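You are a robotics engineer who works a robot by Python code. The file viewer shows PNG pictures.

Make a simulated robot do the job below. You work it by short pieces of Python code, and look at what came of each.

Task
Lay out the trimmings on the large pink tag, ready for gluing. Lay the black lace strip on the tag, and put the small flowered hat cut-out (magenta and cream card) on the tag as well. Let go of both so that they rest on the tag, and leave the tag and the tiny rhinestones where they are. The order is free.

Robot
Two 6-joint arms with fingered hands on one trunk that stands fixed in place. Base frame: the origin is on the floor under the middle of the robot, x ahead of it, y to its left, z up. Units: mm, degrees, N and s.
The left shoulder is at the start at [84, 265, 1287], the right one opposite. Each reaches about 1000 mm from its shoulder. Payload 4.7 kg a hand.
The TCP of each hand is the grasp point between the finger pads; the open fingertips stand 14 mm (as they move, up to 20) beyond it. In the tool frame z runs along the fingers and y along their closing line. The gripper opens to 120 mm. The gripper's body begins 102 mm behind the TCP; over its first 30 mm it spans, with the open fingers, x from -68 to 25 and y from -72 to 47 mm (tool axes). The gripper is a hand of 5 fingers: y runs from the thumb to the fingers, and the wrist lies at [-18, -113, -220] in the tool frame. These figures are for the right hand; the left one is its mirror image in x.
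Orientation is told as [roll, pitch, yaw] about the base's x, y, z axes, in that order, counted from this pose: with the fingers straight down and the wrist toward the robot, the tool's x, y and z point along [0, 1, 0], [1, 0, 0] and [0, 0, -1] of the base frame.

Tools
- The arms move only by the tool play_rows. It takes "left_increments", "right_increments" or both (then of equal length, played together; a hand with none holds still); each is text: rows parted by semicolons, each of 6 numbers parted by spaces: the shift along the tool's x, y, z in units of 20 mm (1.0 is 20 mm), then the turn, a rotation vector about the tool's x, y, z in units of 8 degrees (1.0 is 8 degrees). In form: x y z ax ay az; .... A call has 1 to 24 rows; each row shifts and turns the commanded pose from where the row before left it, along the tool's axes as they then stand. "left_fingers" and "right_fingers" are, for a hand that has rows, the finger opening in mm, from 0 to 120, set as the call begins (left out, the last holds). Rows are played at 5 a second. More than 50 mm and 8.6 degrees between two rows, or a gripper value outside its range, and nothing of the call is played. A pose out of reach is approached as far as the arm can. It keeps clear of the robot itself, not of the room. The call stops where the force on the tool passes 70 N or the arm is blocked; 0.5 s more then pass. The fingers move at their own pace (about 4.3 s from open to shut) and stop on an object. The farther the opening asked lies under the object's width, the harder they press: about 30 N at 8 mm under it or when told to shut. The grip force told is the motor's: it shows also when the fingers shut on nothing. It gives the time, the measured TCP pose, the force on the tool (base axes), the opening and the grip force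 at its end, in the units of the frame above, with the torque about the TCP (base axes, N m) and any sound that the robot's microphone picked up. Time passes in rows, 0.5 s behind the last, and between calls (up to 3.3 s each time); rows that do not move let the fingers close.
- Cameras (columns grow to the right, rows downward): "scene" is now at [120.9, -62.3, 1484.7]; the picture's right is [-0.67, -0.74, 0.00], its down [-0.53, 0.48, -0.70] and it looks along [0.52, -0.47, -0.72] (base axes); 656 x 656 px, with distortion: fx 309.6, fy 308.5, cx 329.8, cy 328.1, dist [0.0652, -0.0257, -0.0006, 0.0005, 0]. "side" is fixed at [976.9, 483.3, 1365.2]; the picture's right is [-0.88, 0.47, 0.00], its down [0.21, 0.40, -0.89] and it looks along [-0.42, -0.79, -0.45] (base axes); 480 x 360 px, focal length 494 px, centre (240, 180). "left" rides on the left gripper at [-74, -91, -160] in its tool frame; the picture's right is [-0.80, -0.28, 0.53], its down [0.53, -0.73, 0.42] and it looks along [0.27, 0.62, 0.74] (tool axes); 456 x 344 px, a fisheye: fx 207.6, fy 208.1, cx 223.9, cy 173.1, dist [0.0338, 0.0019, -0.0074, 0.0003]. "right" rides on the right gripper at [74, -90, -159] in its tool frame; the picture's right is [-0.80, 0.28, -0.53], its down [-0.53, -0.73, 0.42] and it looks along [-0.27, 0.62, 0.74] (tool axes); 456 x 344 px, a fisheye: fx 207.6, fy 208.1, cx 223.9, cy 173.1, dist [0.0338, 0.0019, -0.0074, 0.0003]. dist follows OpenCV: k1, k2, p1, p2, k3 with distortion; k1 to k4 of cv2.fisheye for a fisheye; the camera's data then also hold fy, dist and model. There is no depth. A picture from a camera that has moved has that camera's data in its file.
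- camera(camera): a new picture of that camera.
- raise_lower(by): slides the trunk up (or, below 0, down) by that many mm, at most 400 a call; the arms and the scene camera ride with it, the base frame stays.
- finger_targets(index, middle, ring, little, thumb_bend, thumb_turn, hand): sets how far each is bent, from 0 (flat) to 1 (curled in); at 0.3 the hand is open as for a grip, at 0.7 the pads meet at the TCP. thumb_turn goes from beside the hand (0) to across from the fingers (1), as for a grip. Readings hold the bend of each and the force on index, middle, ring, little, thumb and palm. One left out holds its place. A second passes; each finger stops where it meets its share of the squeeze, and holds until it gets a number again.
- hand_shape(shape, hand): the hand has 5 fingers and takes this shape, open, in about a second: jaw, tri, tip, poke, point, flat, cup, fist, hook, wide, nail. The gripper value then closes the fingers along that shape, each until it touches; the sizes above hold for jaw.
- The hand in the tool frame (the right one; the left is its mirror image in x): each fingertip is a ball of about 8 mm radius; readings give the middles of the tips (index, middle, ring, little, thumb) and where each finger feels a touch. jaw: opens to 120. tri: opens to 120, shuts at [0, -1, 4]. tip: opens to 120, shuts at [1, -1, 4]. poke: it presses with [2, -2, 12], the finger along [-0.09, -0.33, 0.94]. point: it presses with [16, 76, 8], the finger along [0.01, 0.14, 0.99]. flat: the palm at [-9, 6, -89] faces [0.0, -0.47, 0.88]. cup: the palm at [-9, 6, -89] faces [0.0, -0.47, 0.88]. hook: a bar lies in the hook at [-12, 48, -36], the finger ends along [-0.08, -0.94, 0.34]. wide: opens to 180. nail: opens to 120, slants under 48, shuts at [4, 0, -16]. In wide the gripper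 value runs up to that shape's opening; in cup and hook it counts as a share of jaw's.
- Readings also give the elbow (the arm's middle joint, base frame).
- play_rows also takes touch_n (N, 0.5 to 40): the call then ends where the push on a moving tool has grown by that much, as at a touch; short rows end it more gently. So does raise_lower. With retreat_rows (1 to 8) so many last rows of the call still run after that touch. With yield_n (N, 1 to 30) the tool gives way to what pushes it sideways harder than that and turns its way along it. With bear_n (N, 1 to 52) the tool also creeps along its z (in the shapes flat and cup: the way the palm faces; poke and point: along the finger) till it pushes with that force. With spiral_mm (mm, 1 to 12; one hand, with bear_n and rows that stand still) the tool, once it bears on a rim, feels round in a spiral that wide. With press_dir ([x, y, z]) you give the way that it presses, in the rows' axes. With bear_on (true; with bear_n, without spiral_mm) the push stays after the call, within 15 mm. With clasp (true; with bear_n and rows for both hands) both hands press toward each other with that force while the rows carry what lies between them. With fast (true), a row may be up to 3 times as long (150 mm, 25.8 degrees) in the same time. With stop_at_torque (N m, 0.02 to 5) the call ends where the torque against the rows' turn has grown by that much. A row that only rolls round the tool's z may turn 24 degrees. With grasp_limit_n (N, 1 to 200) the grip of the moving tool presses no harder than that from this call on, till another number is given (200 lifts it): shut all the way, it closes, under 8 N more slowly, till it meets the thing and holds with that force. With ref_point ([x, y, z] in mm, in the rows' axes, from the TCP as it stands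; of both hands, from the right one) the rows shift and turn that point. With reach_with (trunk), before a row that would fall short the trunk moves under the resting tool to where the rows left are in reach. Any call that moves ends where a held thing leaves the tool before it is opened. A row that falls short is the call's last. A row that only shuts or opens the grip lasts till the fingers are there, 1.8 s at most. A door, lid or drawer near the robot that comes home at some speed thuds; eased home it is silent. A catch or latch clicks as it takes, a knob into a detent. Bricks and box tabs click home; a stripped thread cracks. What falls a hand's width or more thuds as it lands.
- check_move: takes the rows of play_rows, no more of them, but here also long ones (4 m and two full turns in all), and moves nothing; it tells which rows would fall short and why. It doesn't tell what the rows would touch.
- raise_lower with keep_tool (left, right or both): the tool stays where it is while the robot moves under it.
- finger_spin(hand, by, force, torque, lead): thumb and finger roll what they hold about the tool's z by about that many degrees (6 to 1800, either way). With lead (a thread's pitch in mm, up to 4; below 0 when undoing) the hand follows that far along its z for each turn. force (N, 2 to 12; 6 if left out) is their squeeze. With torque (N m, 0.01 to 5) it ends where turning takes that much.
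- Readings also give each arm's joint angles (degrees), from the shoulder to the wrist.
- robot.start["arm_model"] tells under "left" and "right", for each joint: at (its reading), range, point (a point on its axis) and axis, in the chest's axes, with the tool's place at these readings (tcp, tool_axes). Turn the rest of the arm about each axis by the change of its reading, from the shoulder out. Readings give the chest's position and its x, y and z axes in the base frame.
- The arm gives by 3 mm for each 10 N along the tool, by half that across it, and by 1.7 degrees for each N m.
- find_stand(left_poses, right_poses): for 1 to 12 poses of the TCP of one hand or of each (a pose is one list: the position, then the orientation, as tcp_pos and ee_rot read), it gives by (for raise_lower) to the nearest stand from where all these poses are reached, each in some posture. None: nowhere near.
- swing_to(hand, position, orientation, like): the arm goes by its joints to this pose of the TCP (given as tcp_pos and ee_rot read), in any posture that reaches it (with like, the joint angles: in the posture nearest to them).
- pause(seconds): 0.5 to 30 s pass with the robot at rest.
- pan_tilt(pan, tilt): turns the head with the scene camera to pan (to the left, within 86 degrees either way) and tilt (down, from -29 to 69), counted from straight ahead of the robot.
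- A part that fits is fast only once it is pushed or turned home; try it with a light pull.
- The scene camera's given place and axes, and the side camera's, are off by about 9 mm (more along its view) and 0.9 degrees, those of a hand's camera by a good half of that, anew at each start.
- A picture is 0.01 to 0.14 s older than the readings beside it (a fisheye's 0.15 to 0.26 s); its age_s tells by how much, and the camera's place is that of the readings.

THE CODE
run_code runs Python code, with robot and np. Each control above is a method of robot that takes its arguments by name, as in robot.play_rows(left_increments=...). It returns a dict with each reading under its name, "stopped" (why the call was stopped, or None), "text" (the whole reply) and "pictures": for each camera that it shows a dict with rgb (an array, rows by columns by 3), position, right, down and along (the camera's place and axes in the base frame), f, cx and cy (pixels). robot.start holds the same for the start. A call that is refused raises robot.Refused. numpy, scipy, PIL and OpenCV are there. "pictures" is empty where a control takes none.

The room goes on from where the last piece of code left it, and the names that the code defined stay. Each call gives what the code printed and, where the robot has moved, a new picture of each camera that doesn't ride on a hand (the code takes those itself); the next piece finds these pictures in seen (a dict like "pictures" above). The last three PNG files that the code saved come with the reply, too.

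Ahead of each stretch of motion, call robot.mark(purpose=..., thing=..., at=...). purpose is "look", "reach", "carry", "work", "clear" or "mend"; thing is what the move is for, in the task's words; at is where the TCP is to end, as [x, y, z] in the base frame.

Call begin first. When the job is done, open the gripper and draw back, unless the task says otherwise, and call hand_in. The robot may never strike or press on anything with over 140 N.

Request:
begin()

```text
The code runs in /workdir/runs/start0.
clock: 0.0
left_tcp_pos: [730.0, 265.5, 986.3]
left_ee_rot: [0.0, 0.1, 0.0]
left_ft_force: [-0.1, 0.3, 0.0]
left_moment: [0.01, 0.0, 0.03]
left_grip_width: 119.4
left_grip_force: 0.1
left_shape: jaw
left_bend: [0.3, 0.3, 0.3, 0.3, 0.3, 0.97]
left_finger forces: [0.1, 0.1, 0.1, 0.0, 0.1, 0.1]
left_fingertips: [[-7.0, 68.7, 4.1], [13.3, 67.5, 5.1], [33.4, 68.5, 0.5], [50.8, 67.1, -21.8], [-0.3, -69.4, 2.9]]
left_joint angles: [39.1, 16.5, 0.0, 101.1, 13.2, -101.6, 13.3]
left_elbow: [379.3, 351.9, 990.2]
right_tcp_pos: [315.2, -484.1, 922.9]
right_ee_rot: [0.1, 0.1, 0.1]
right_ft_force: [0.0, 0.2, 0.2]
right_moment: [0.01, -0.02, 0.02]
right_grip_width: 119.5
right_grip_force: 0.1
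right_shape: jaw
right_bend: [0.3, 0.3, 0.3, 0.3, 0.3, 0.97]
right_finger forces: [0.0, 0.1, 0.0, 0.1, 0.1, 0.1]
right_fingertips: [[7.5, 67.6, 4.0], [-12.9, 68.7, 4.7], [-32.4, 69.7, 0.1], [-50.2, 66.9, -20.9], [0.0, -69.3, 3.4]]
right_joint angles: [-48.2, 97.8, 0.0, 143.4, 8.4, -40.8, 85.9]
right_elbow: [24.2, -688.0, 1346.4]
trunk travel left (down, up): [-759.0, 181.0]
chest position: [3.2, -2.4, 1281.2]
chest axes: [[1.0, -0.0002, -0.003], [0.0002, 1.0, 0.0014], [0.003, -0.0014, 1.0]]
head pan, tilt: [-42.2, 45.6]
at 0 s; pictures: scene, side
```

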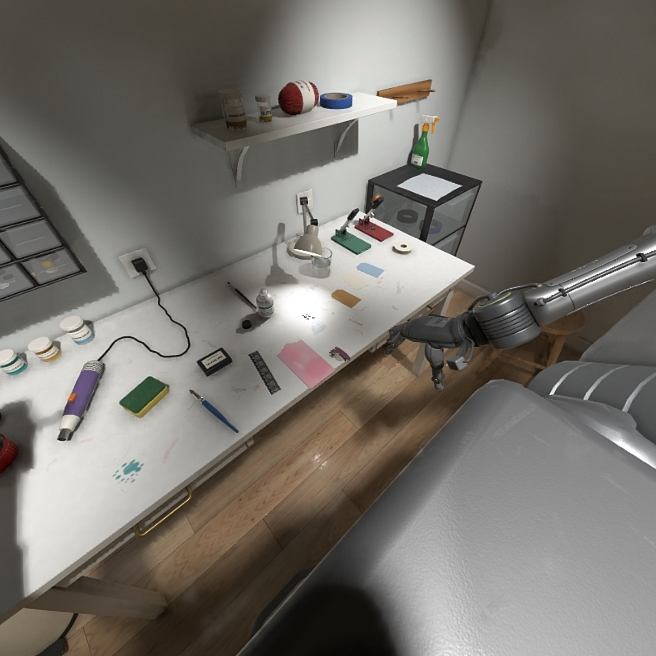

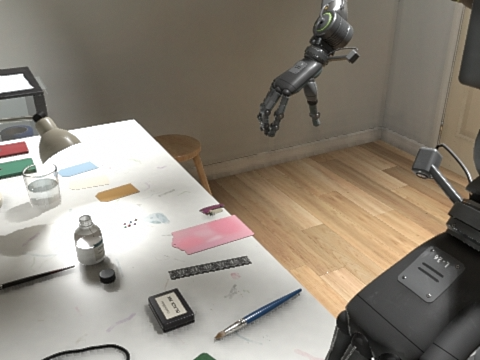

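```python
from PIL import Image
import cv2
s=robot.start
print(s.keys())
for k,v in s['pictures'].items():
    print(k,{a:b for a,b in v.items() if a!='rgb'})
def crop(p,box,sc,name):
    im=Image.fromarray(p['rgb']).crop(box)
    im=im.resize((im.width*sc,im.height*sc),Image.BICUBIC); im.save(name)
crop(s['pictures']['scene'],(230,295,380,410),7,'a.png')
crop(s['pictures']['side'],(140,180,290,300),7,'b.png')
print(s['arm_model'])
r=robot.camera(camera='right');print(r.keys())
r2=robot.camera(camera='left')
Image.fromarray(np.vstack([r['pictures']['right']['rgb'],r2['pictures']['left']['rgb']])).resize((912,1376)).save('c.png')
```

```text
dict_keys(['stopped', 'text', 'clock', 'left_tcp_pos', 'left_ee_rot', 'left_ft_force', 'left_moment', 'left_grip_width', 'left_grip_force', 'left_shape', 'left_bend', 'left_finger forces', 'left_fingertips', 'left_joint angles', 'left_elbow', 'right_tcp_pos', 'right_ee_rot', 'right_ft_force', 'right_moment', 'right_grip_width', 'right_grip_force', 'right_shape', 'right_bend', 'right_finger forces', 'right_fingertips', 'right_joint angles', 'right_elbow', 'trunk travel left (down, up)', 'chest position', 'chest axes', 'head pan, tilt', 'pictures', 'arm_model'])
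scene {'position': array([ 120.9,  -62.3, 1484.7]), 'right': array([-0.6716, -0.7409,  0.001 ]), 'down': array([-0.5319,  0.4812, -0.6968]), 'along': array([ 0.5158, -0.4685, -0.7172]), 'f': 309.6, 'cx': 329.8, 'cy': 328.1, 'fy': 308.5, 'dist': array([ 0.0652, -0.0257, -0.0006,  0.0005,  0.    ]), 'model': 'radial', 'age_s': 0.085}
right {'position': array([ 226.3, -408.8, 1079.8]), 'right': array([ 0.2796, -0.8043,  0.5244]), 'down': array([-0.7334, -0.5314, -0.424 ]), 'along': array([ 0.6197, -0.2661, -0.7385]), 'f': 207.6, 'cx': 223.9, 'cy': 173.1, 'fy': 208.1, 'dist': array([ 0.0338,  0.0019, -0.0074,  0.0003]), 'model': 'fisheye', 'age_s': 0.251}
left {'position': array([ 639.1,  190.9, 1144.8]), 'right': array([-0.279 , -0.8029, -0.5268]), 'down': array([-0.7337,  0.5322, -0.4225]), 'along': array([ 0.6196,  0.2686, -0.7375]), 'f': 207.6, 'cx': 223.9, 'cy': 173.1, 'fy': 208.1, 'dist': array([ 0.0338,  0.0019, -0.0074,  0.0003]), 'model': 'fisheye', 'age_s': 0.177}
side {'position': array([ 976.9,  483.3, 1365.2]), 'right': array([-0.8817,  0.4718,  0.    ]), 'down': array([ 0.2127,  0.3974, -0.8927]), 'along': array([-0.4212, -0.787 , -0.4507]), 'f': 494.5, 'cx': 240.0, 'cy': 180.0, 'age_s': 0.081}
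{'left': {'at': [39.14, 16.47, 0.0, 101.13, 13.2, -101.58, 13.31], 'range': [[-66.0, 170.0], [-23.0, 147.0], [0.0, 0.0], [2.0, 144.0], [-164.0, 164.0], [-115.0, 115.0], [-172.0, 172.0]], 'point': [[66.2, 193.0, 0.3], [80.3, 267.1, 5.0], [161.4, 294.8, -90.2], [375.8, 353.4, -292.6], [467.2, 335.7, -235.5], [608.4, 286.1, -71.9], [641.7, 286.0, -115.7]], 'axis': [[0.0009, -0.9557, -0.2942], [0.7738, -0.1857, 0.6056], [0.0, 0.0, 0.0], [-0.0071, -0.9585, -0.2849], [-0.6369, 0.224, -0.7377], [-0.1829, -0.9735, -0.1376], [-0.6058, 0.0014, 0.7956]], 'slides': [False, False, False, False, False, False, False], 'tcp': [722.9, 267.8, -291.6], 'tool_axes': [[-0.0003, 1.0, -0.002], [1.0, 0.0003, 0.005], [0.005, -0.002, -1.0]]}, 'right': {'at': [-48.23, 97.85, 0.0, 143.4, 8.37, -40.76, 85.89], 'range': [[-66.0, 170.0], [-23.0, 147.0], [0.0, 0.0], [2.0, 144.0], [-164.0, 164.0], [-115.0, 115.0], [-172.0, 172.0]], 'point': [[66.2, -189.5, 0.8], [49.5, -262.8, 8.0], [33.9, -387.6, 32.2], [19.2, -686.0, 65.8], [86.0, -642.7, -9.1], [196.0, -498.6, -136.6], [229.3, -498.7, -180.4]], 'axis': [[-0.0009, -0.9549, 0.2968], [-0.6682, 0.2214, 0.7103], [0.0, 0.0, 0.0], [0.7339, 0.0401, 0.678], [0.4961, 0.6502, -0.5754], [0.7937, -0.0708, 0.6042], [0.6057, -0.0014, -0.7957]], 'slides': [False, False, False, False, False, False, False], 'tcp': [310.5, -481.1, -356.4], 'tool_axes': [[0.0002, 1.0, -0.0017], [1.0, -0.0002, 0.0048], [0.0048, -0.0017, -1.0]]}}
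dict_keys(['stopped', 'text', 'taken', 'pictures'])
at 0 s; pictures: a.png, b.png, c.png
```

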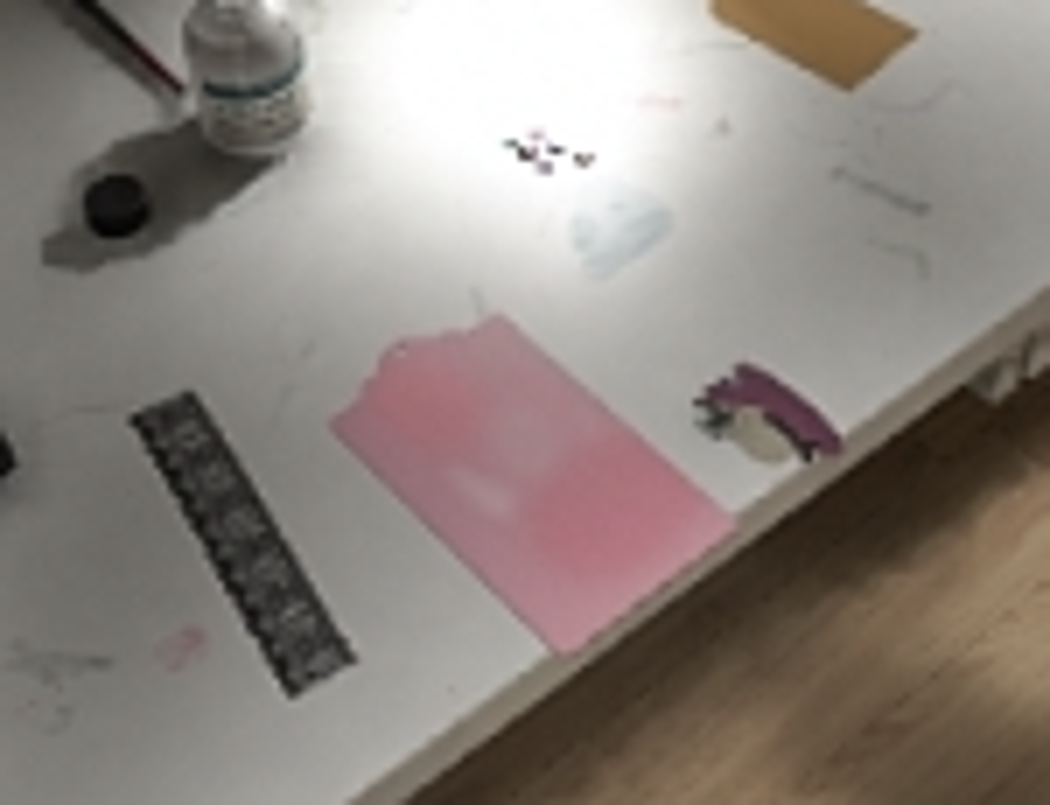

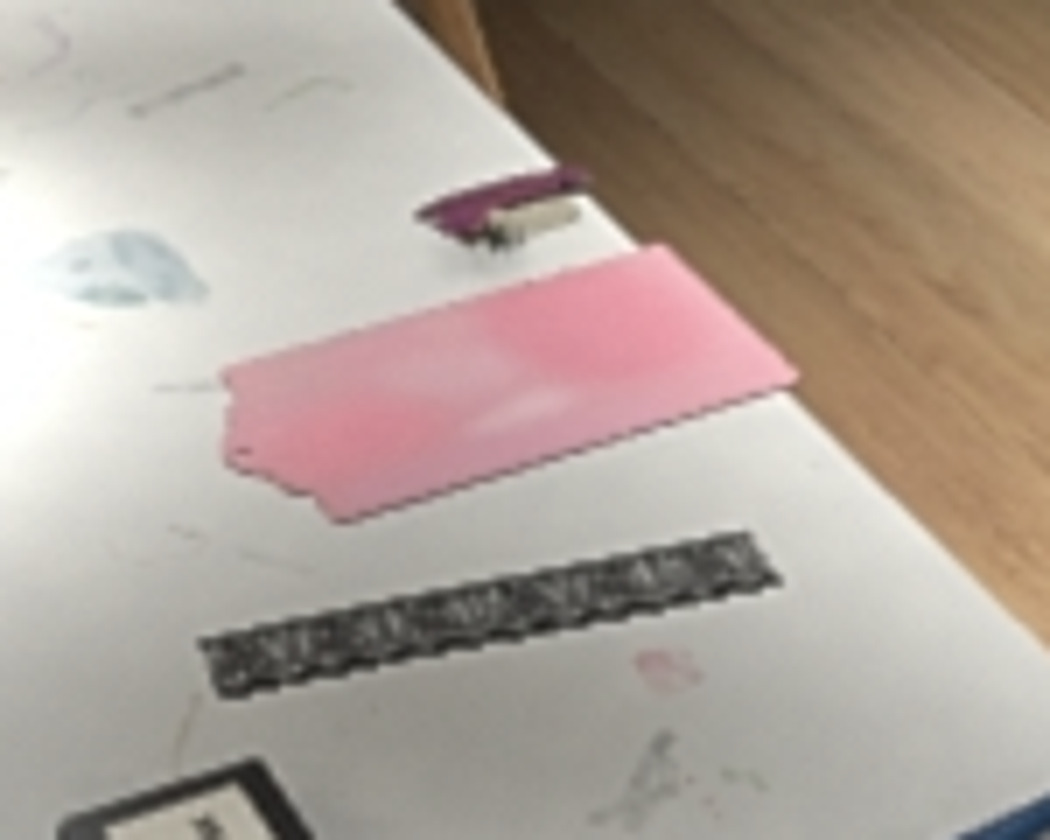

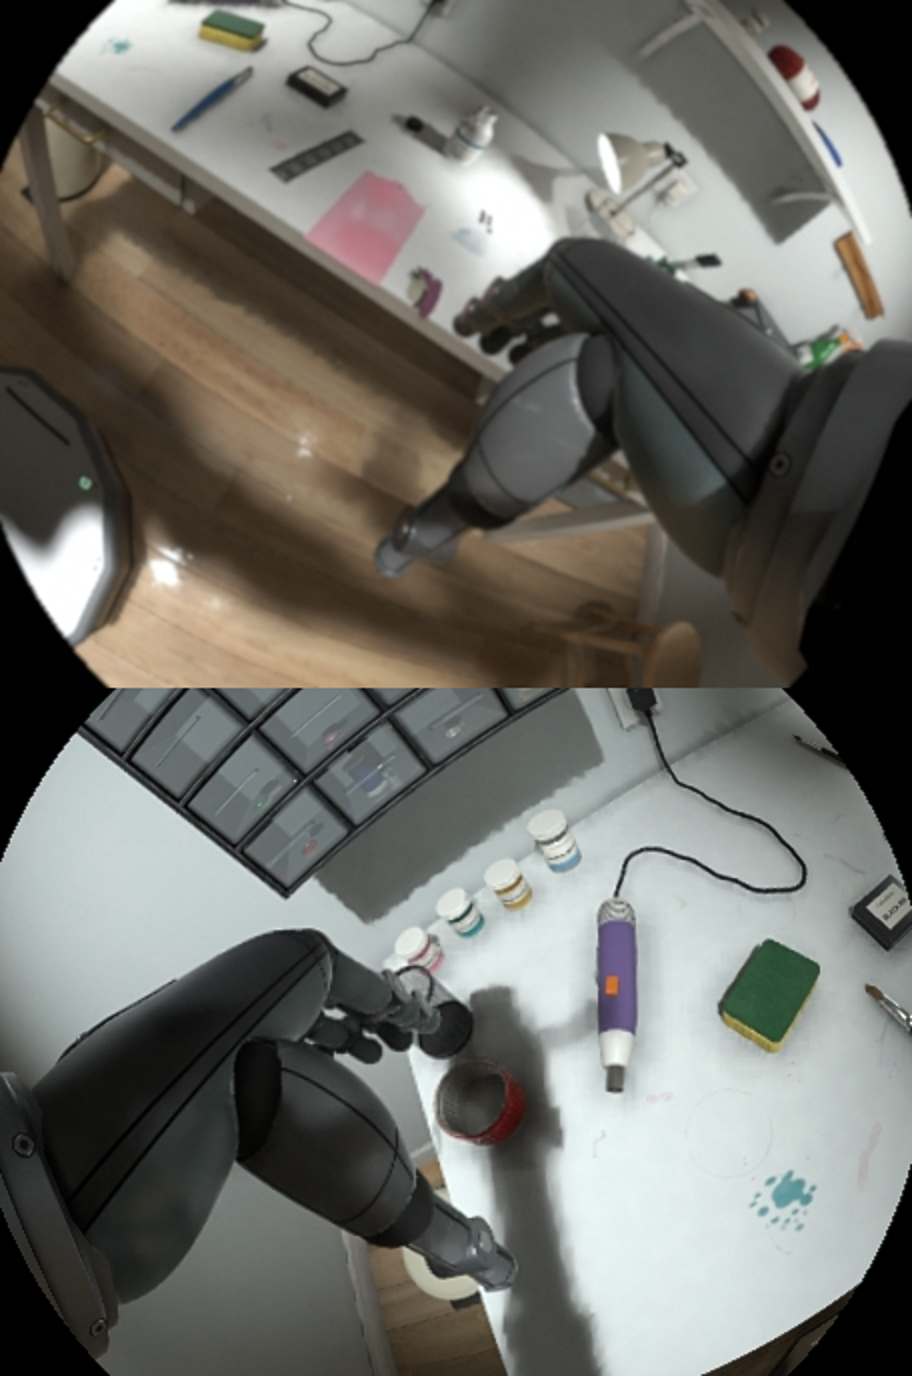

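```python
def ray(p,u,v):
    K=np.array([[p['f'],0,p['cx']],[0,p.get('fy',p['f']),p['cy']],[0,0,1.]])
    pt=np.array([[[u,v]]],float)
    if p.get('model')=='fisheye':
        x,y=cv2.fisheye.undistortPoints(pt,K,np.array(p['dist'],float)).ravel()
    elif 'dist' in p:
        x,y=cv2.undistortPoints(pt,K,np.array(p['dist'],float)).ravel()
    else:
        x,y=(u-p['cx'])/p['f'],(v-p['cy'])/p['f']
    d=x*np.array(p['right'])+y*np.array(p['down'])+np.array(p['along'])
    return np.array(p['position'],float),d/np.linalg.norm(d)
def proj(p,P):
    P=np.atleast_2d(np.array(P,float))-np.array(p['position'])
    c=np.stack([P@np.array(p['right']),P@np.array(p['down']),P@np.array(p['along'])],1)
    K=np.array([[p['f'],0,p['cx']],[0,p.get('fy',p['f']),p['cy']],[0,0,1.]])
    if p.get('model')=='fisheye':
        return cv2.fisheye.projectPoints(c[None],np.zeros(3),np.zeros(3),K,np.array(p['dist'],float))[0].reshape(-1,2)
    return cv2.projectPoints(c,np.zeros(3),np.zeros(3),K,np.array(p.get('dist',np.zeros(5)),float))[0].reshape(-1,2)
def onz(p,u,v,z):
    o,d=ray(p,u,v); return o+d*(z-o[2])/d[2]
def tri(*rs):
    A=np.zeros((3,3));b=np.zeros(3)
    for o,d in rs:
        M=np.eye(3)-np.outer(d,d);A+=M;b+=M@o
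    X=np.linalg.solve(A,b)
    return X,[np.linalg.norm(np.cross(X-o,d)) for o,d in rs]
np.set_printoptions(precision=1,suppress=True)
S=s['pictures']['scene'];D=s['pictures']['side'];Rr=r['pictures']['right'];Ll=r2['pictures']['left']
def a(x,y): return (230+(x+.5)/7-.5,295+(y+.5)/7-.5)
def b(x,y): return (140+(x+.5)/7-.5,180+(y+.5)/7-.5)
def c(x,y): return ((x+.5)/2-.5,(y+.5)/2-.5)
pts={'tag_nr':(a(738,522),b(660,243),c(378,285)),'tag_nl':(a(562,660),b(800,378),c(306,236)),'tag_fl':(a(330,425),b(338,523),c(366,171)),'tag_fr':(a(498,313),b(222,371),c(425,208)),
'lace_fl':(a(131,415),b(222,700),c(353,130)),'lace_fr':(a(192,390),b(198,638),c(364,141)),'lace_nr':(a(358,660),b(750,531),c(282,183)),'lace_nl':(a(292,698),b(784,584),c(270,169)),
'hat_tipn':(a(843,447),b(588,172),c(424,318)),'hat_tipf':(a(742,362),b(415,213),c(440,280))}
for k,(p1,p2,p3) in pts.items():
    X,e=tri(ray(S,*p1),ray(D,*p2)); X3,e3=tri(ray(S,*p1),ray(D,*p2),ray(Rr,*p3)); X2,e2=tri(ray(D,*p2),ray(Rr,*p3))
    print(k,X,np.array(e),X3,np.array(e3),X2,np.array(e2))
```

```text
tag_nr [ 507.3 -432.8  756.4] [4.7 4.7] [ 508.4 -429.9  759.7] [5.1 5.4 2.8] [ 509.4 -426.7  758.7] [3.2 3.2]
tag_nl [ 505.8 -337.3  754.9] [4.3 4.3] [ 508.  -337.3  757.7] [2.7 6.8 5.5] [ 509.2 -335.3  757.4] [5.9 5.9]
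tag_fl [ 666.5 -340.1  750.9] [5. 5.] [ 666.7 -338.2  753.1] [5.1 5.3 1.7] [ 666.9 -335.3  752. ] [2.8 2.8]
tag_fr [ 667.7 -433.7  752.9] [4.9 4.9] [ 667.8 -429.7  756.6] [6.  5.2 2.9] [ 668.8 -425.9  755.7] [2.5 2.5]
lace_fl [ 728.6 -279.2  749.8] [6.2 6.2] [ 729.5 -279.6  751.6] [4.5 7.8 3.4] [ 729.  -277.5  750.4] [5.6 5.6]
lace_fr [ 724.1 -307.5  750. ] [4.9 4.9] [ 724.  -305.5  752.2] [5.2 5.  1.7] [ 724.2 -302.5  751.1] [2.5 2.5]
lace_nr [ 559.4 -277.1  752.3] [6.5 6.5] [ 560.3 -276.3  754.4] [5.8 7.4 2.3] [ 560.5 -273.   752.9] [4.4 4.4]
lace_nl [ 563.2 -248.7  751.9] [6. 6.] [ 565.5 -250.2  753.5] [3.2 9.  6.2] [ 565.8 -248.2  752.9] [7.5 7.5]
hat_tipn [ 506.  -492.5  755.3] [5.8 5.8] [ 507.1 -489.1  758.6] [6.2 6.3 2.8] [ 507.8 -485.5  757.3] [3.5 3.5]
hat_tipf [ 571.6 -495.1  754.1] [4.6 4.6] [ 572.  -489.9  757.5] [6.6 4.1 3.6] [ 573.  -485.9  756.4] [1.2 1.2]
at 0 s; pictures: none, as the robot has not moved
```

```python
def ortho(p,x0,x1,y0,y1,z,sc=4,grid=20):
    # up = +x, right = -y
    xs=np.arange(x1,x0,-1/sc);ys=np.arange(y1,y0,-1/sc)
    Y,X=np.meshgrid(ys,xs)
    P=np.stack([X.ravel(),Y.ravel(),np.full(X.size,z)],1)
    uv=proj(p,P).astype(np.float32)
    im=cv2.remap(p['rgb'],uv[:,0].reshape(X.shape),uv[:,1].reshape(X.shape),cv2.INTER_CUBIC)
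    im=np.ascontiguousarray(im)
    if grid:
        for x in range(int(np.ceil(x0/grid)*grid),int(x1),grid):
            rr=int((x1-x)*sc); cv2.line(im,(0,rr),(10,rr),(0,0,255),1); cv2.putText(im,str(x),(12,rr+4),0,0.4,(0,0,255),1)
            for y in range(int(np.ceil(y0/grid)*grid),int(y1),grid):
                cc=int((y1-y)*sc); cv2.circle(im,(cc,rr),1,(0,120,255),-1)
        for y in range(int(np.ceil(y0/grid)*grid),int(y1),grid):
            cc=int((y1-y)*sc); cv2.line(im,(cc,0),(cc,10),(0,0,255),1); cv2.putText(im,str(y),(cc-18,22),0,0.4,(0,0,255),1)
    return im
ims=[ortho(p,480,620,-530,-410,754,5) for p in (S,D,Rr)]
Image.fromarray(np.hstack(ims)).save('a.png')
ims=[ortho(p,470,860,-600,-150,754,1.6,50) for p in (S,D)]
Image.fromarray(np.hstack(ims)).save('b.png')
for yaw in (-90,-60,-30,0,30,60,80,90,110):
    print(yaw,[robot.find_stand(right_poses=[[*pp,0,0,yaw]])['text'] for pp in ([540,-475,750],[640,-280,750],[590,-360,750])])
```

```text
-90 ['by: 0.0', 'by: 0.0', 'by: 0.0']
-60 ['by: 0.0', 'by: 0.0', 'by: 0.0']
-30 ['by: 0.0', 'by: 0.0', 'by: 0.0']
0 ['by: 0.0', 'by: 0.0', 'by: 0.0']
30 ['by: 0.0', 'by: 0.0', 'by: 0.0']
60 ['by: -100.0', 'by: -100.0', 'by: -100.0']
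80 ['by: -200.0', 'by: -200.0', 'by: -200.0']
90 ['by: -300.0', 'by: -300.0', 'by: -200.0']
110 ['by: -100.0', 'by: -100.0', 'by: -100.0']
at 0 s; pictures: scene, side, a.png, b.png
```

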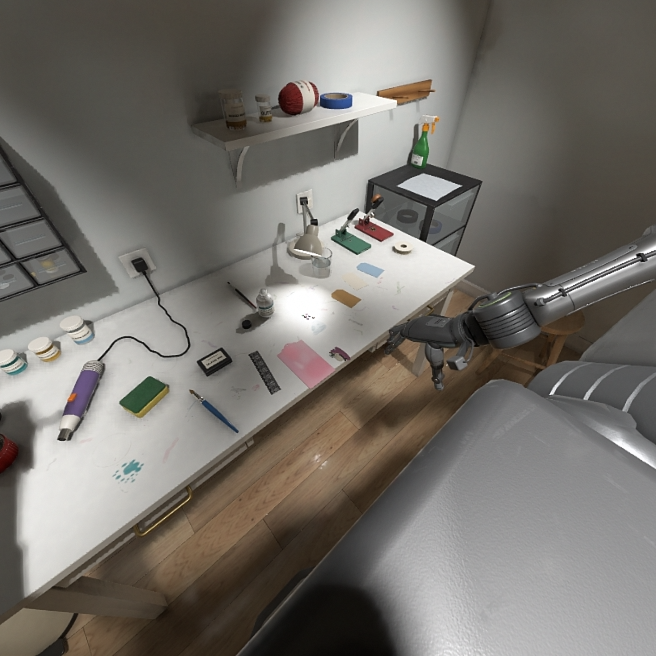

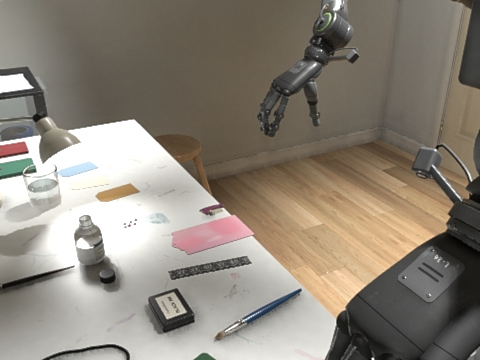

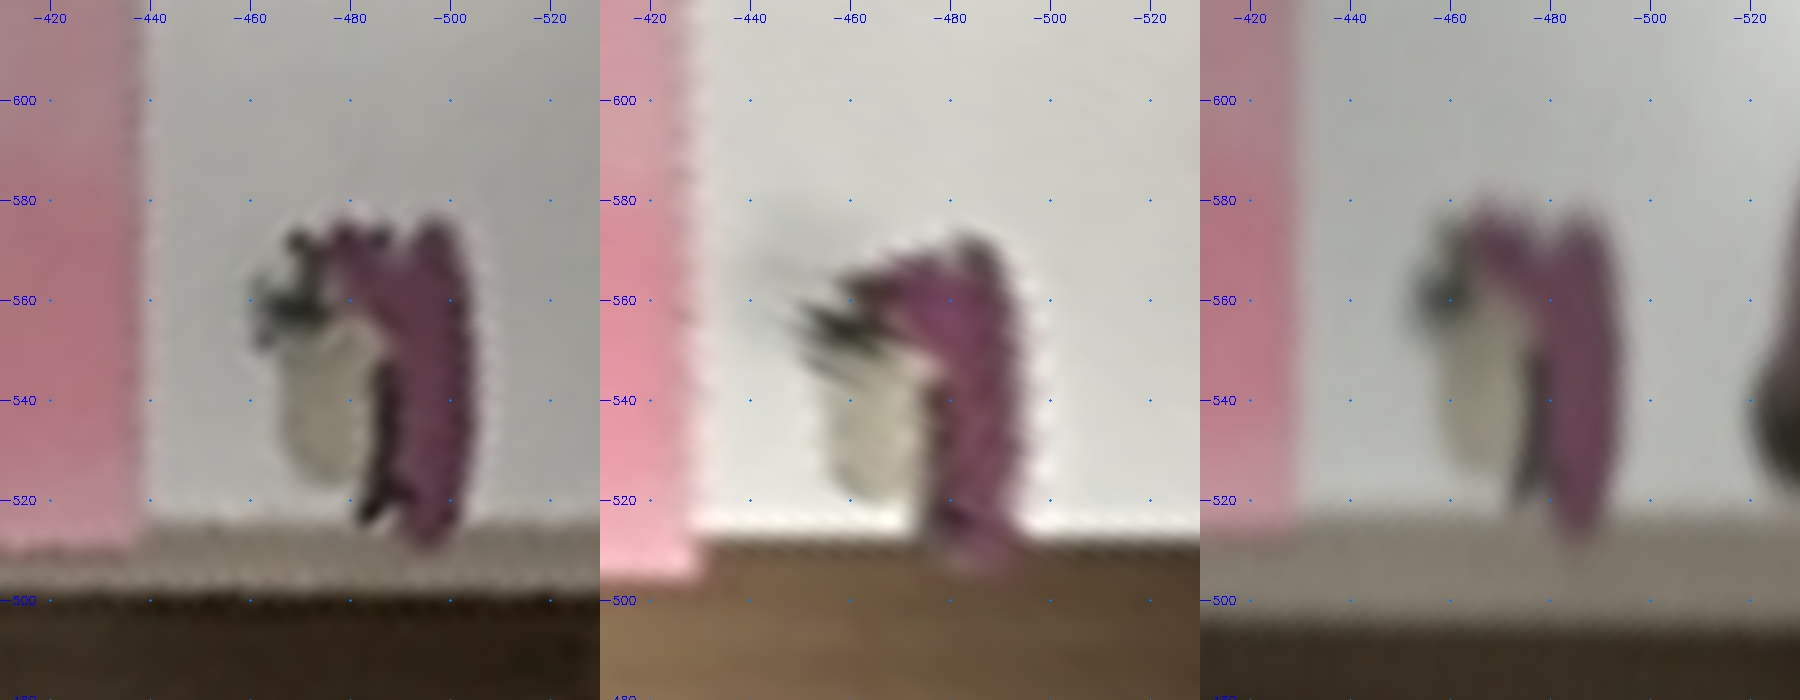

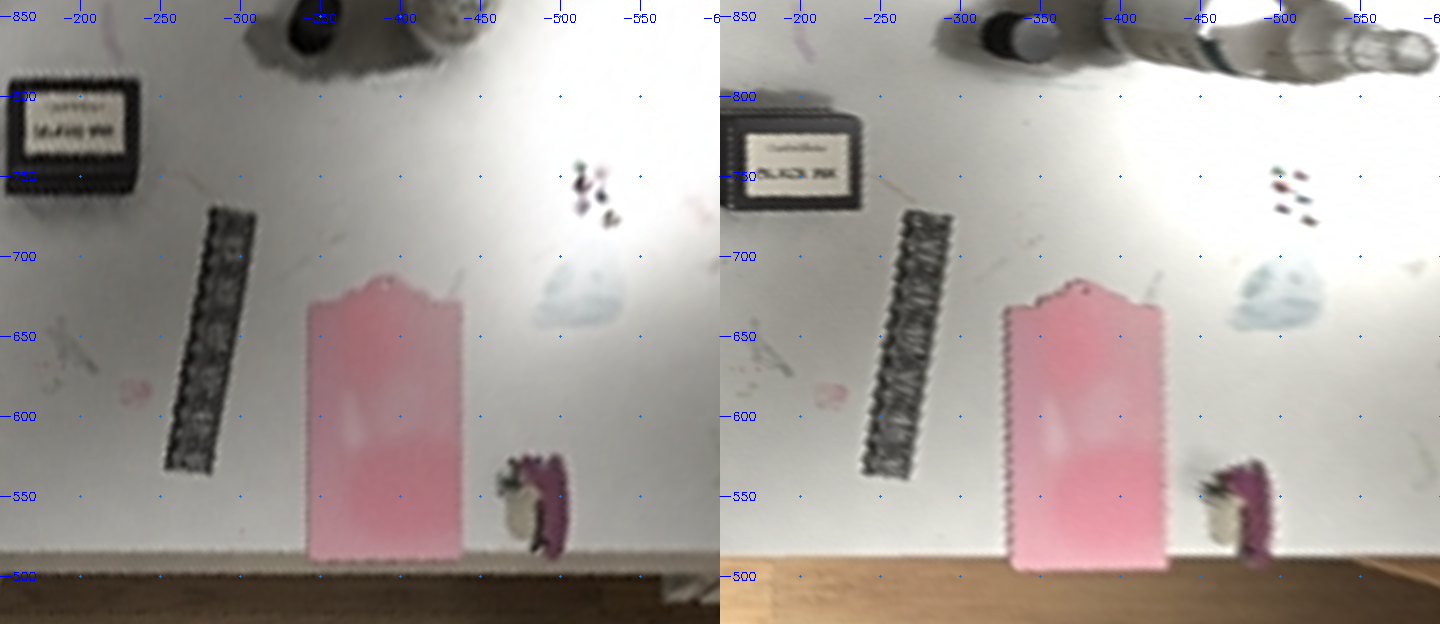

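```python
from scipy.spatial.transform import Rotation as Rot
R0=np.array([[0,1,0],[1,0,0],[0,0,-1.]]).T
def Rof(rpy): return Rot.from_euler('xyz',rpy,degrees=True).as_matrix()@R0
def rpyof(R): return Rot.from_matrix(R@R0.T).as_euler('xyz',degrees=True)
def rows_from(poses):
    out=[]
    for (p0,Ra),(p1,Rb) in zip(poses[:-1],poses[1:]):
        d=Ra.T@(np.array(p1,float)-np.array(p0,float))/20
        w=np.degrees(Rot.from_matrix(Ra.T@Rb).as_rotvec())/8
        out.append(' '.join('%.4f'%v for v in [*d,*w]))
    return '; '.join(out)
def interp(p0,Ra,p1,Rb,n,ease=True):
    w=Rot.from_matrix(Ra.T@Rb).as_rotvec();o=[]
    for i in range(n+1):
        t=i/n
        if ease: t=0.5*t+0.5*(3*t*t-2*t**3)
        o.append((np.array(p0,float)*(1-t)+np.array(p1,float)*t,Ra@Rot.from_rotvec(w*t).as_matrix()))
    return o
p0=np.array(s['right_tcp_pos']);Ra=Rof(s['right_ee_rot'])
for yaw in (-90,90):
    P=interp(p0,Ra,[540,-475,810],Rof([0,0,yaw]),4)+[(np.array(q),Rof([0,0,yaw+dy])) for q,dy in (([540,-475,745],0),([570,-405,790],0),([570,-405,745],0),([645,-275,800],-10),([645,-275,740],-10),([590,-360,850],0),([590,-360,740],0))]
    print(yaw,robot.check_move(right_increments=rows_from(P))['text'])
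from scipy.optimize import least_squares
AM=s['arm_model']
def fk(side,q,chest=None,full=False):
    m=AM[side];T=np.eye(4);pts=[]
    for i in range(7):
        ax=np.array(m['axis'][i]);pt=np.array(m['point'][i])
        pts.append(T[:3,:3]@pt+T[:3,3])
        if np.linalg.norm(ax)<.5: continue
        Rm=Rot.from_rotvec(ax/np.linalg.norm(ax)*np.radians(q[i]-m['at'][i])).as_matrix()
        Ti=np.eye(4);Ti[:3,:3]=Rm;Ti[:3,3]=pt-Rm@pt;T=T@Ti
    cp=np.array(s['chest position'] if chest is None else chest);C=np.array(s['chest axes']).T
    p=cp+C@(T[:3,:3]@np.array(m['tcp'])+T[:3,3]);R=C@T[:3,:3]@np.array(m['tool_axes']).T
    if full: return p,R,[cp+C@x for x in pts]
    return p,R
def iks(side,p,R,dz=0,n=25):
    m=AM[side];rg=np.array(m['range']);idx=[0,1,3,4,5,6];out=[]
    ch=np.array(s['chest position'])+[0,0,dz]
    def f(x):
        q=np.zeros(7);q[idx]=x;pp,RR=fk(side,q,ch)
        return np.r_[pp-p,200*Rot.from_matrix(RR.T@R).as_rotvec()]
    rng=np.random.default_rng(0)
    for k in range(n):
        x=least_squares(f,rng.uniform(rg[idx,0],rg[idx,1]),bounds=(rg[idx,0],rg[idx,1]),max_nfev=60)
        if x.cost<0.5 and not any(np.abs(x.x-o).max()<2 for o in out): out.append(x.x)
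    res=[]
    for x in out:
        q=np.zeros(7);q[idx]=x;res.append((q,fk(side,q,ch,True)[2][3]))
    return res
for pp,yaw in (([540,-475,750],-90),([645,-275,750],-100)):
    print(pp,yaw);[print(z) for z in iks('right',np.array(pp),Rof([0,0,yaw]),n=12)]
```

```text
-90 right hand would fall short: row 4, 8, 10, 11 (row 4: joint 5 at its end (1 is at the shoulder); short by 33.0 mm and 12.0 degrees; another posture of the arm reaches the last pose; with reach_with the robot looks for a place from which the rows are in reach)
right fingertips at the last pose, as now bent (base frame): [[597.0, -428.0, 737.0], [577.0, -428.0, 736.0], [557.0, -429.0, 741.0], [539.0, -427.0, 763.0], [590.0, -291.0, 738.0]]
90 every row is in reach
right fingertips at the last pose, as now bent (base frame): [[583.0, -292.0, 737.0], [603.0, -292.0, 736.0], [623.0, -291.0, 741.0], [641.0, -293.0, 763.0], [590.0, -429.0, 738.0]]
[540, -475, 750] -90
(array([ 13.4,  16.9,   0. ,  96.8, 158.7, 108.9, -97.2]), array([ 204.9, -385.7,  891.8]))
(array([  13.4,   16.9,    0. ,   96.8,  -21.3, -108.9,   82.8]), array([ 204.9, -385.7,  891.8]))
[645, -275, 750] -100
(array([ 33. ,  -2.8,   0. ,  70.2, 142.9, 111.6, -80.3]), array([ 326.8, -220.9,  937. ]))
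(array([  33. ,   -2.8,    0. ,   70.2,  -37.1, -111.6,   99.7]), array([ 326.9, -220.9,  937. ]))
at 0 s; pictures: scene, side
```

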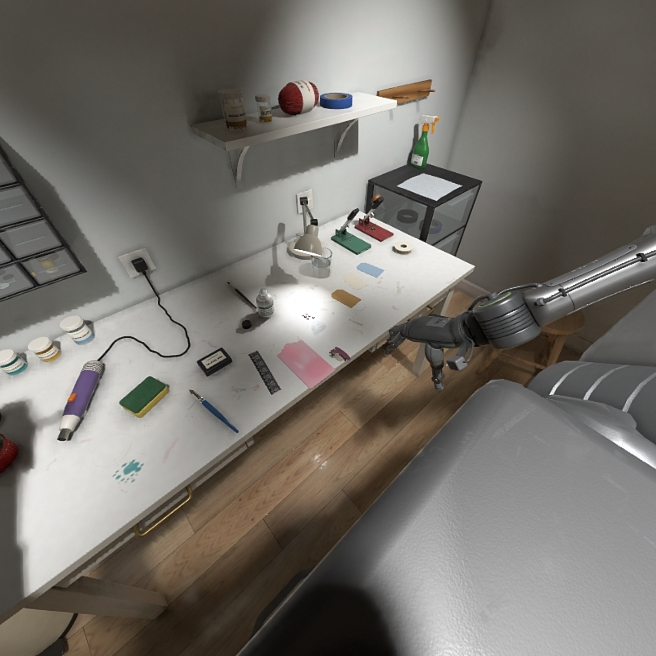

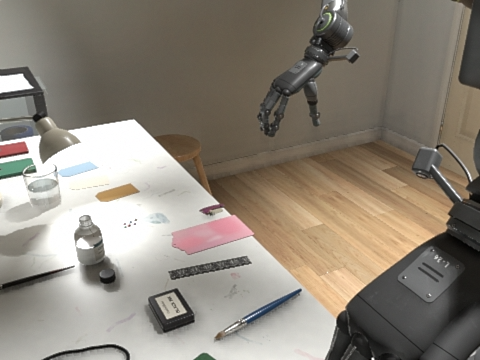

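```python
def iknear(side,p,R,q0,dz=0):
    m=AM[side];rg=np.array(m['range']);idx=[0,1,3,4,5,6]
    ch=np.array(s['chest position'])+[0,0,dz]
    def f(x):
        q=np.zeros(7);q[idx]=x;pp,RR=fk(side,q,ch)
        return np.r_[pp-p,200*Rot.from_matrix(RR.T@R).as_rotvec()]
    x=least_squares(f,np.clip(np.array(q0)[idx],rg[idx,0]+.01,rg[idx,1]-.01),bounds=(rg[idx,0],rg[idx,1]))
    q=np.zeros(7);q[idx]=x.x
    return q,x.cost,fk(side,q,ch,True)[2][3]
P=interp(p0,Ra,[540,-475,810],Rof([0,0,90]),12)+[(np.array(q),Rof([0,0,90+dy])) for q,dy in (([540,-475,745],0),([570,-405,790],0),([570,-405,745],0),([645,-275,800],-10),([645,-275,740],-10),([590,-360,850],0),([590,-360,740],0))]
q=s['right_joint angles']
for p,R in P:
    q,cst,el=iknear('right',p,R,q);print(p,rpyof(R),q,round(cst,2),el)
```

```text
[ 315.2 -484.1  922.9] [0.1 0.1 0.1] [-47.5  97.6   0.  142.9   9.9 -40.4  84.6] 0.0 [  22.4 -688.7 1344.3]
[ 326.8 -483.6  917.1] [0.1 0.1 4.7] [-42.9  93.    0.  140.4  19.7 -37.8  69.6] 0.0 [   6.6 -690.3 1315.3]
[ 342.3 -483.   909.3] [ 0.1  0.1 10.9] [-37.3  87.7   0.  137.   33.4 -36.3  49.6] 0.0 [  -5.1 -689.8 1277.5]
[ 360.9 -482.3  900. ] [ 0.1  0.1 18.4] [-31.   81.9   0.  132.6  49.3 -37.5  26.4] 0.0 [  -8.7 -686.3 1233.2]
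[ 381.8 -481.4  889.4] [ 0.1  0.1 26.7] [-24.4  75.9   0.  127.3  63.7 -42.    4. ] 0.0 [  -2.  -679.  1185.5]
[ 404.3 -480.5  878.1] [ 0.1  0.  35.7] [-17.5  70.    0.  121.4  74.3 -49.3 -15.2] 0.0 [  15.7 -667.7 1138.5]
[ 427.6 -479.6  866.5] [ 0.1  0.  45. ] [-10.7  64.4   0.  114.9  80.9 -58.1 -30.9] 0.0 [  42.8 -652.6 1096.3]
[ 450.9 -478.6  854.8] [ 0.1  0.  54.4] [ -4.2  59.2   0.  108.1  84.3 -67.4 -44. ] 0.0 [  76.6 -634.7 1061.7]
[ 473.4 -477.7  843.5] [ 0.   0.  63.4] [  1.9  54.7   0.  101.1  85.5 -76.2 -55.2] 0.0 [ 113.5 -615.3 1035.7]
[ 494.3 -476.8  832.9] [ 0.   0.  71.7] [  7.4  50.7   0.   94.1  85.  -84.1 -65.1] 0.0 [ 150.2 -595.9 1018.3]
[ 512.9 -476.1  823.6] [ 0.   0.  79.2] [ 12.3  47.5   0.   87.6  83.5 -90.6 -73.8] 0.0 [ 183.9 -577.6 1008.2]
[ 528.4 -475.5  815.8] [ 0.   0.  85.4] [ 16.3  45.    0.   81.9  81.5 -95.6 -81.2] 0.0 [ 212.4 -561.9 1003.5]
[ 540. -475.  810.] [ 0.  0. 90.] [ 19.3  43.2   0.   77.4  79.5 -99.1 -86.8] 0.0 [ 233.8 -549.9 1002.2]
[ 540 -475  745] [ 0.  0. 90.] [ 19.1  39.    0.   68.9  74.4 -95.9 -95. ] 0.0 [ 236.7 -526.   981.6]
[ 570 -405  790] [ 0.  0. 90.] [ 22.4  34.8   0.   77.6  71.5 -99.2 -83.6] 0.0 [ 263.1 -497.6  973.5]
[ 570 -405  745] [ 0.  0. 90.] [ 22.   32.3   0.   71.5  68.4 -96.3 -89.4] 0.0 [ 262.3 -482.6  962.5]
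[ 645 -275  800] [ 0.  0. 80.] [ 30.1  21.5   0.   76.8  57.6 -94.8 -69. ] 0.0 [ 321.7 -401.1  957.1]
[ 645 -275  740] [ 0.  0. 80.] [ 29.1  19.4   0.   68.6  55.4 -89.2 -76.3] 0.0 [ 315.6 -387.7  947.7]
[ 590 -360  850] [ 0.  0. 90.] [  26.7   33.     0.    84.1   71.6 -103.4  -73.6] 0.0 [ 292.7 -482.1  981.4]
[ 590 -360  740] [ 0.  0. 90.] [ 24.4  27.6   0.   70.9  64.  -96.  -87.5] 0.0 [ 281.3 -449.5  953.4]
at 0 s; pictures: none, as the robot has not moved
```

```python
cmd=(np.array(s['right_tcp_pos'],float),Rof(s['right_ee_rot']))
log=[]
def show(r):
    log.append(r)
    for k in ('stopped','clock','right_tcp_pos','right_ee_rot','right_ft_force','right_moment','right_grip_width','right_grip_force','right_bend','right_finger forces','right_fingertips'):
        print(k,r.get(k))
    known=set(s.keys())
    for k in r:
        if k not in known: print('*',k,r[k])
    print('--')
def sync(r):
    global cmd
    cmd=(np.array(r['right_tcp_pos'],float),Rof(r['right_ee_rot']))
def play(poses,**kw):
    global cmd
    r=robot.play_rows(right_increments=rows_from(poses),**kw)
    cmd=poses[-1]
    show(r)
    return r
def go(p,rpy,n,ease=True,**kw):
    return play(interp(cmd[0],cmd[1],p,Rof(rpy),n,ease),**kw)
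def cam(n='right'): return robot.camera(camera=n)['pictures'][n]
robot.mark(purpose='reach',thing='flowered hat cut-out',at=[540,-476,795])
r=robot.hand_shape(shape='nail',hand='right');show(r)
r=go([540,-476,795],[0,0,90],15,right_fingers=48)
print(r['text'])
H1=cam()
Image.fromarray(H1['rgb']).resize((1368,1032),Image.BICUBIC).save('a.png')
Image.fromarray(ortho(H1,480,620,-540,-400,754,6,10)).save('b.png')
```

```text
stopped None
clock 0.9
right_tcp_pos [315.1, -484.6, 923.1]
right_ee_rot [0.1, 0.1, 0.1]
right_ft_force [-0.3, 0.0, -0.4]
right_moment [0.01, -0.01, -0.02]
right_grip_width 116.1
right_grip_force 0.1
right_bend [0.32, 0.9, 0.94, 0.92, 0.31, 0.97]
right_finger forces [0.0, 0.1, 0.0, 0.0, 0.0, 0.0]
right_fingertips [[-0.3, 64.3, 4.8], [-11.1, -3.6, -49.0], [-30.4, -8.8, -64.2], [-42.8, -10.9, -66.8], [0.2, -69.1, 2.2]]
--
stopped None
clock 4.5
right_tcp_pos [540.0, -476.0, 795.0]
right_ee_rot [0.0, 0.2, 89.8]
right_ft_force [1.0, -0.7, -0.4]
right_moment [0.0, 0.01, 0.0]
right_grip_width 48.4
right_grip_force 0.1
right_bend [0.64, 0.93, 0.95, 0.96, 0.42, 1.0]
right_finger forces [0.0, 0.0, 0.0, 0.1, 0.0, 0.1]
right_fingertips [[1.6, 32.7, -15.1], [-9.8, -5.0, -56.2], [-29.4, -9.5, -65.5], [-44.1, -10.0, -74.3], [0.6, -32.7, -16.7]]
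* right joints allow a turn about the tool's z of [170.0, -20.0]
--
clock: 4.5
left_tcp_pos: [729.7, 265.5, 986.6]
left_ee_rot: [0.1, 0.1, 0.0]
left_ft_force: [0.4, 0.1, 0.2]
left_moment: [0.02, 0.01, 0.02]
left_grip_width: 119.4
left_grip_force: 0.0
left_shape: jaw
left_bend: [0.3, 0.3, 0.3, 0.3, 0.3, 0.97]
left_finger forces: [0.1, 0.0, 0.1, 0.0, 0.0, 0.1]
left_fingertips: [[-7.0, 68.7, 4.1], [13.3, 67.5, 5.1], [33.4, 68.5, 0.5], [50.8, 67.1, -21.8], [-0.3, -69.4, 2.9]]
left_joint angles: [39.1, 16.4, 0.0, 101.5, 13.1, -101.9, 13.3]
left_elbow: [376.7, 353.3, 988.7]
right_tcp_pos: [540.0, -476.0, 795.0]
right_ee_rot: [0.0, 0.2, 89.8]
right_ft_force: [1.0, -0.7, -0.4]
right_moment: [0.0, 0.01, 0.0]
right_grip_width: 48.4
right_grip_force: 0.1
right_shape: nail
right_bend: [0.64, 0.93, 0.95, 0.96, 0.42, 1.0]
right_finger forces: [0.0, 0.0, 0.0, 0.1, 0.0, 0.1]
right_fingertips: [[1.6, 32.7, -15.1], [-9.8, -5.0, -56.2], [-29.4, -9.5, -65.5], [-44.1, -10.0, -74.3], [0.6, -32.7, -16.7]]
right_joint angles: [18.3, 42.7, 0.0, 77.1, 78.7, -98.0, -87.9]
right_elbow: [228.8, -548.4, 997.7]
right joints allow a turn about the tool's z of: [170.0, -20.0]
trunk travel left (down, up): [-759.0, 181.0]
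chest position: [5.6, -0.8, 1281.2]
chest axes: [[1.0, 0.0, -0.0041], [0.0, 1.0, 0.0011], [0.0041, -0.0011, 1.0]]
head pan, tilt: [-42.2, 45.6]
at 5 s; pictures: scene, side, a.png, b.png
```

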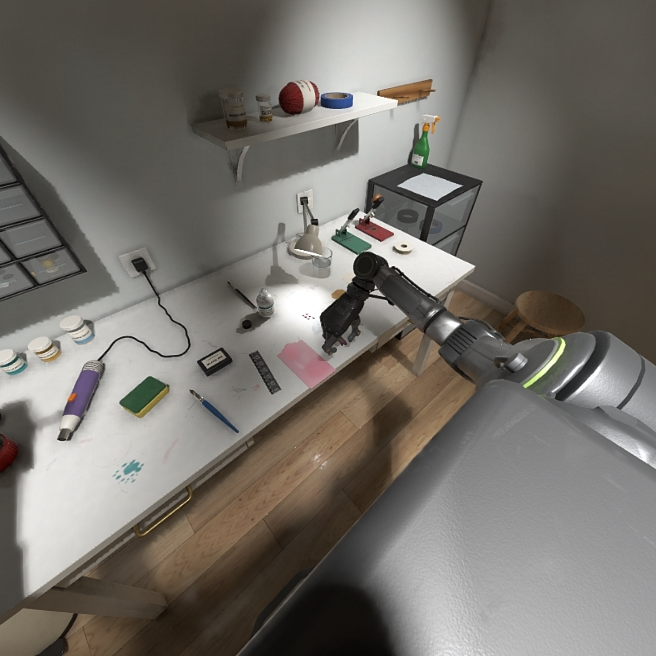

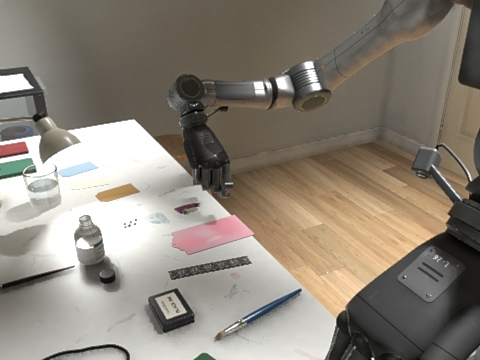

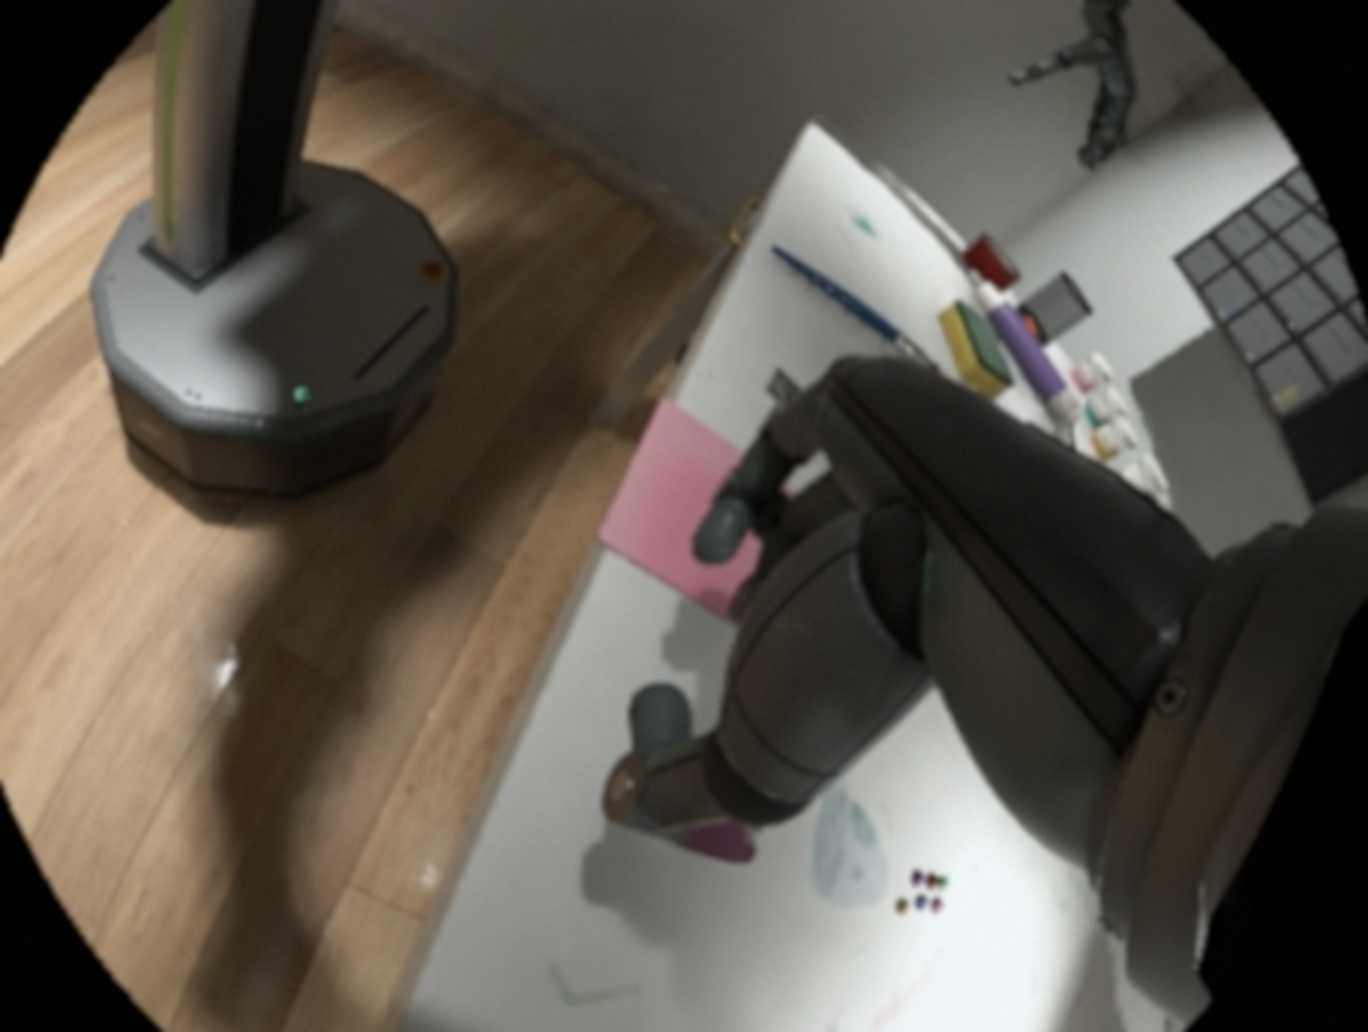

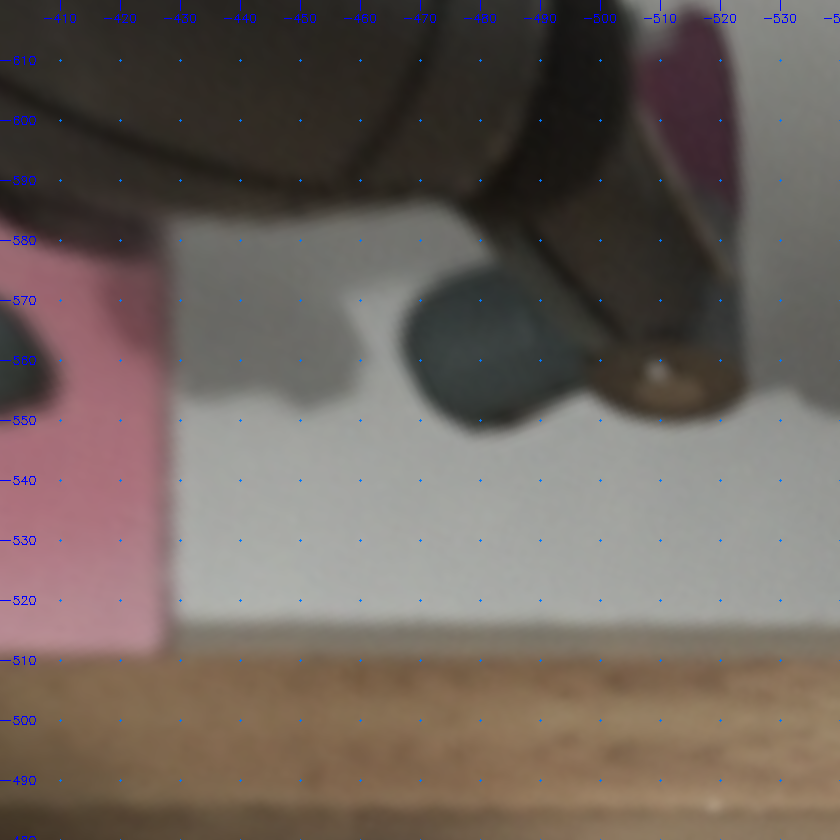

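```python
S1=cam('scene');D1=cam('side');H1b=cam()
ims=[ortho(p,500,660,-550,-410,754,4.5) for p in (S1,D1,H1b)]
Image.fromarray(np.hstack(ims)).save('a.png')
crop(D1,(140,140,290,260),7,'b.png')
crop(S1,(270,285,390,400),7,'c.png')
```

```text
at 5 s; pictures: a.png, b.png, c.png
```

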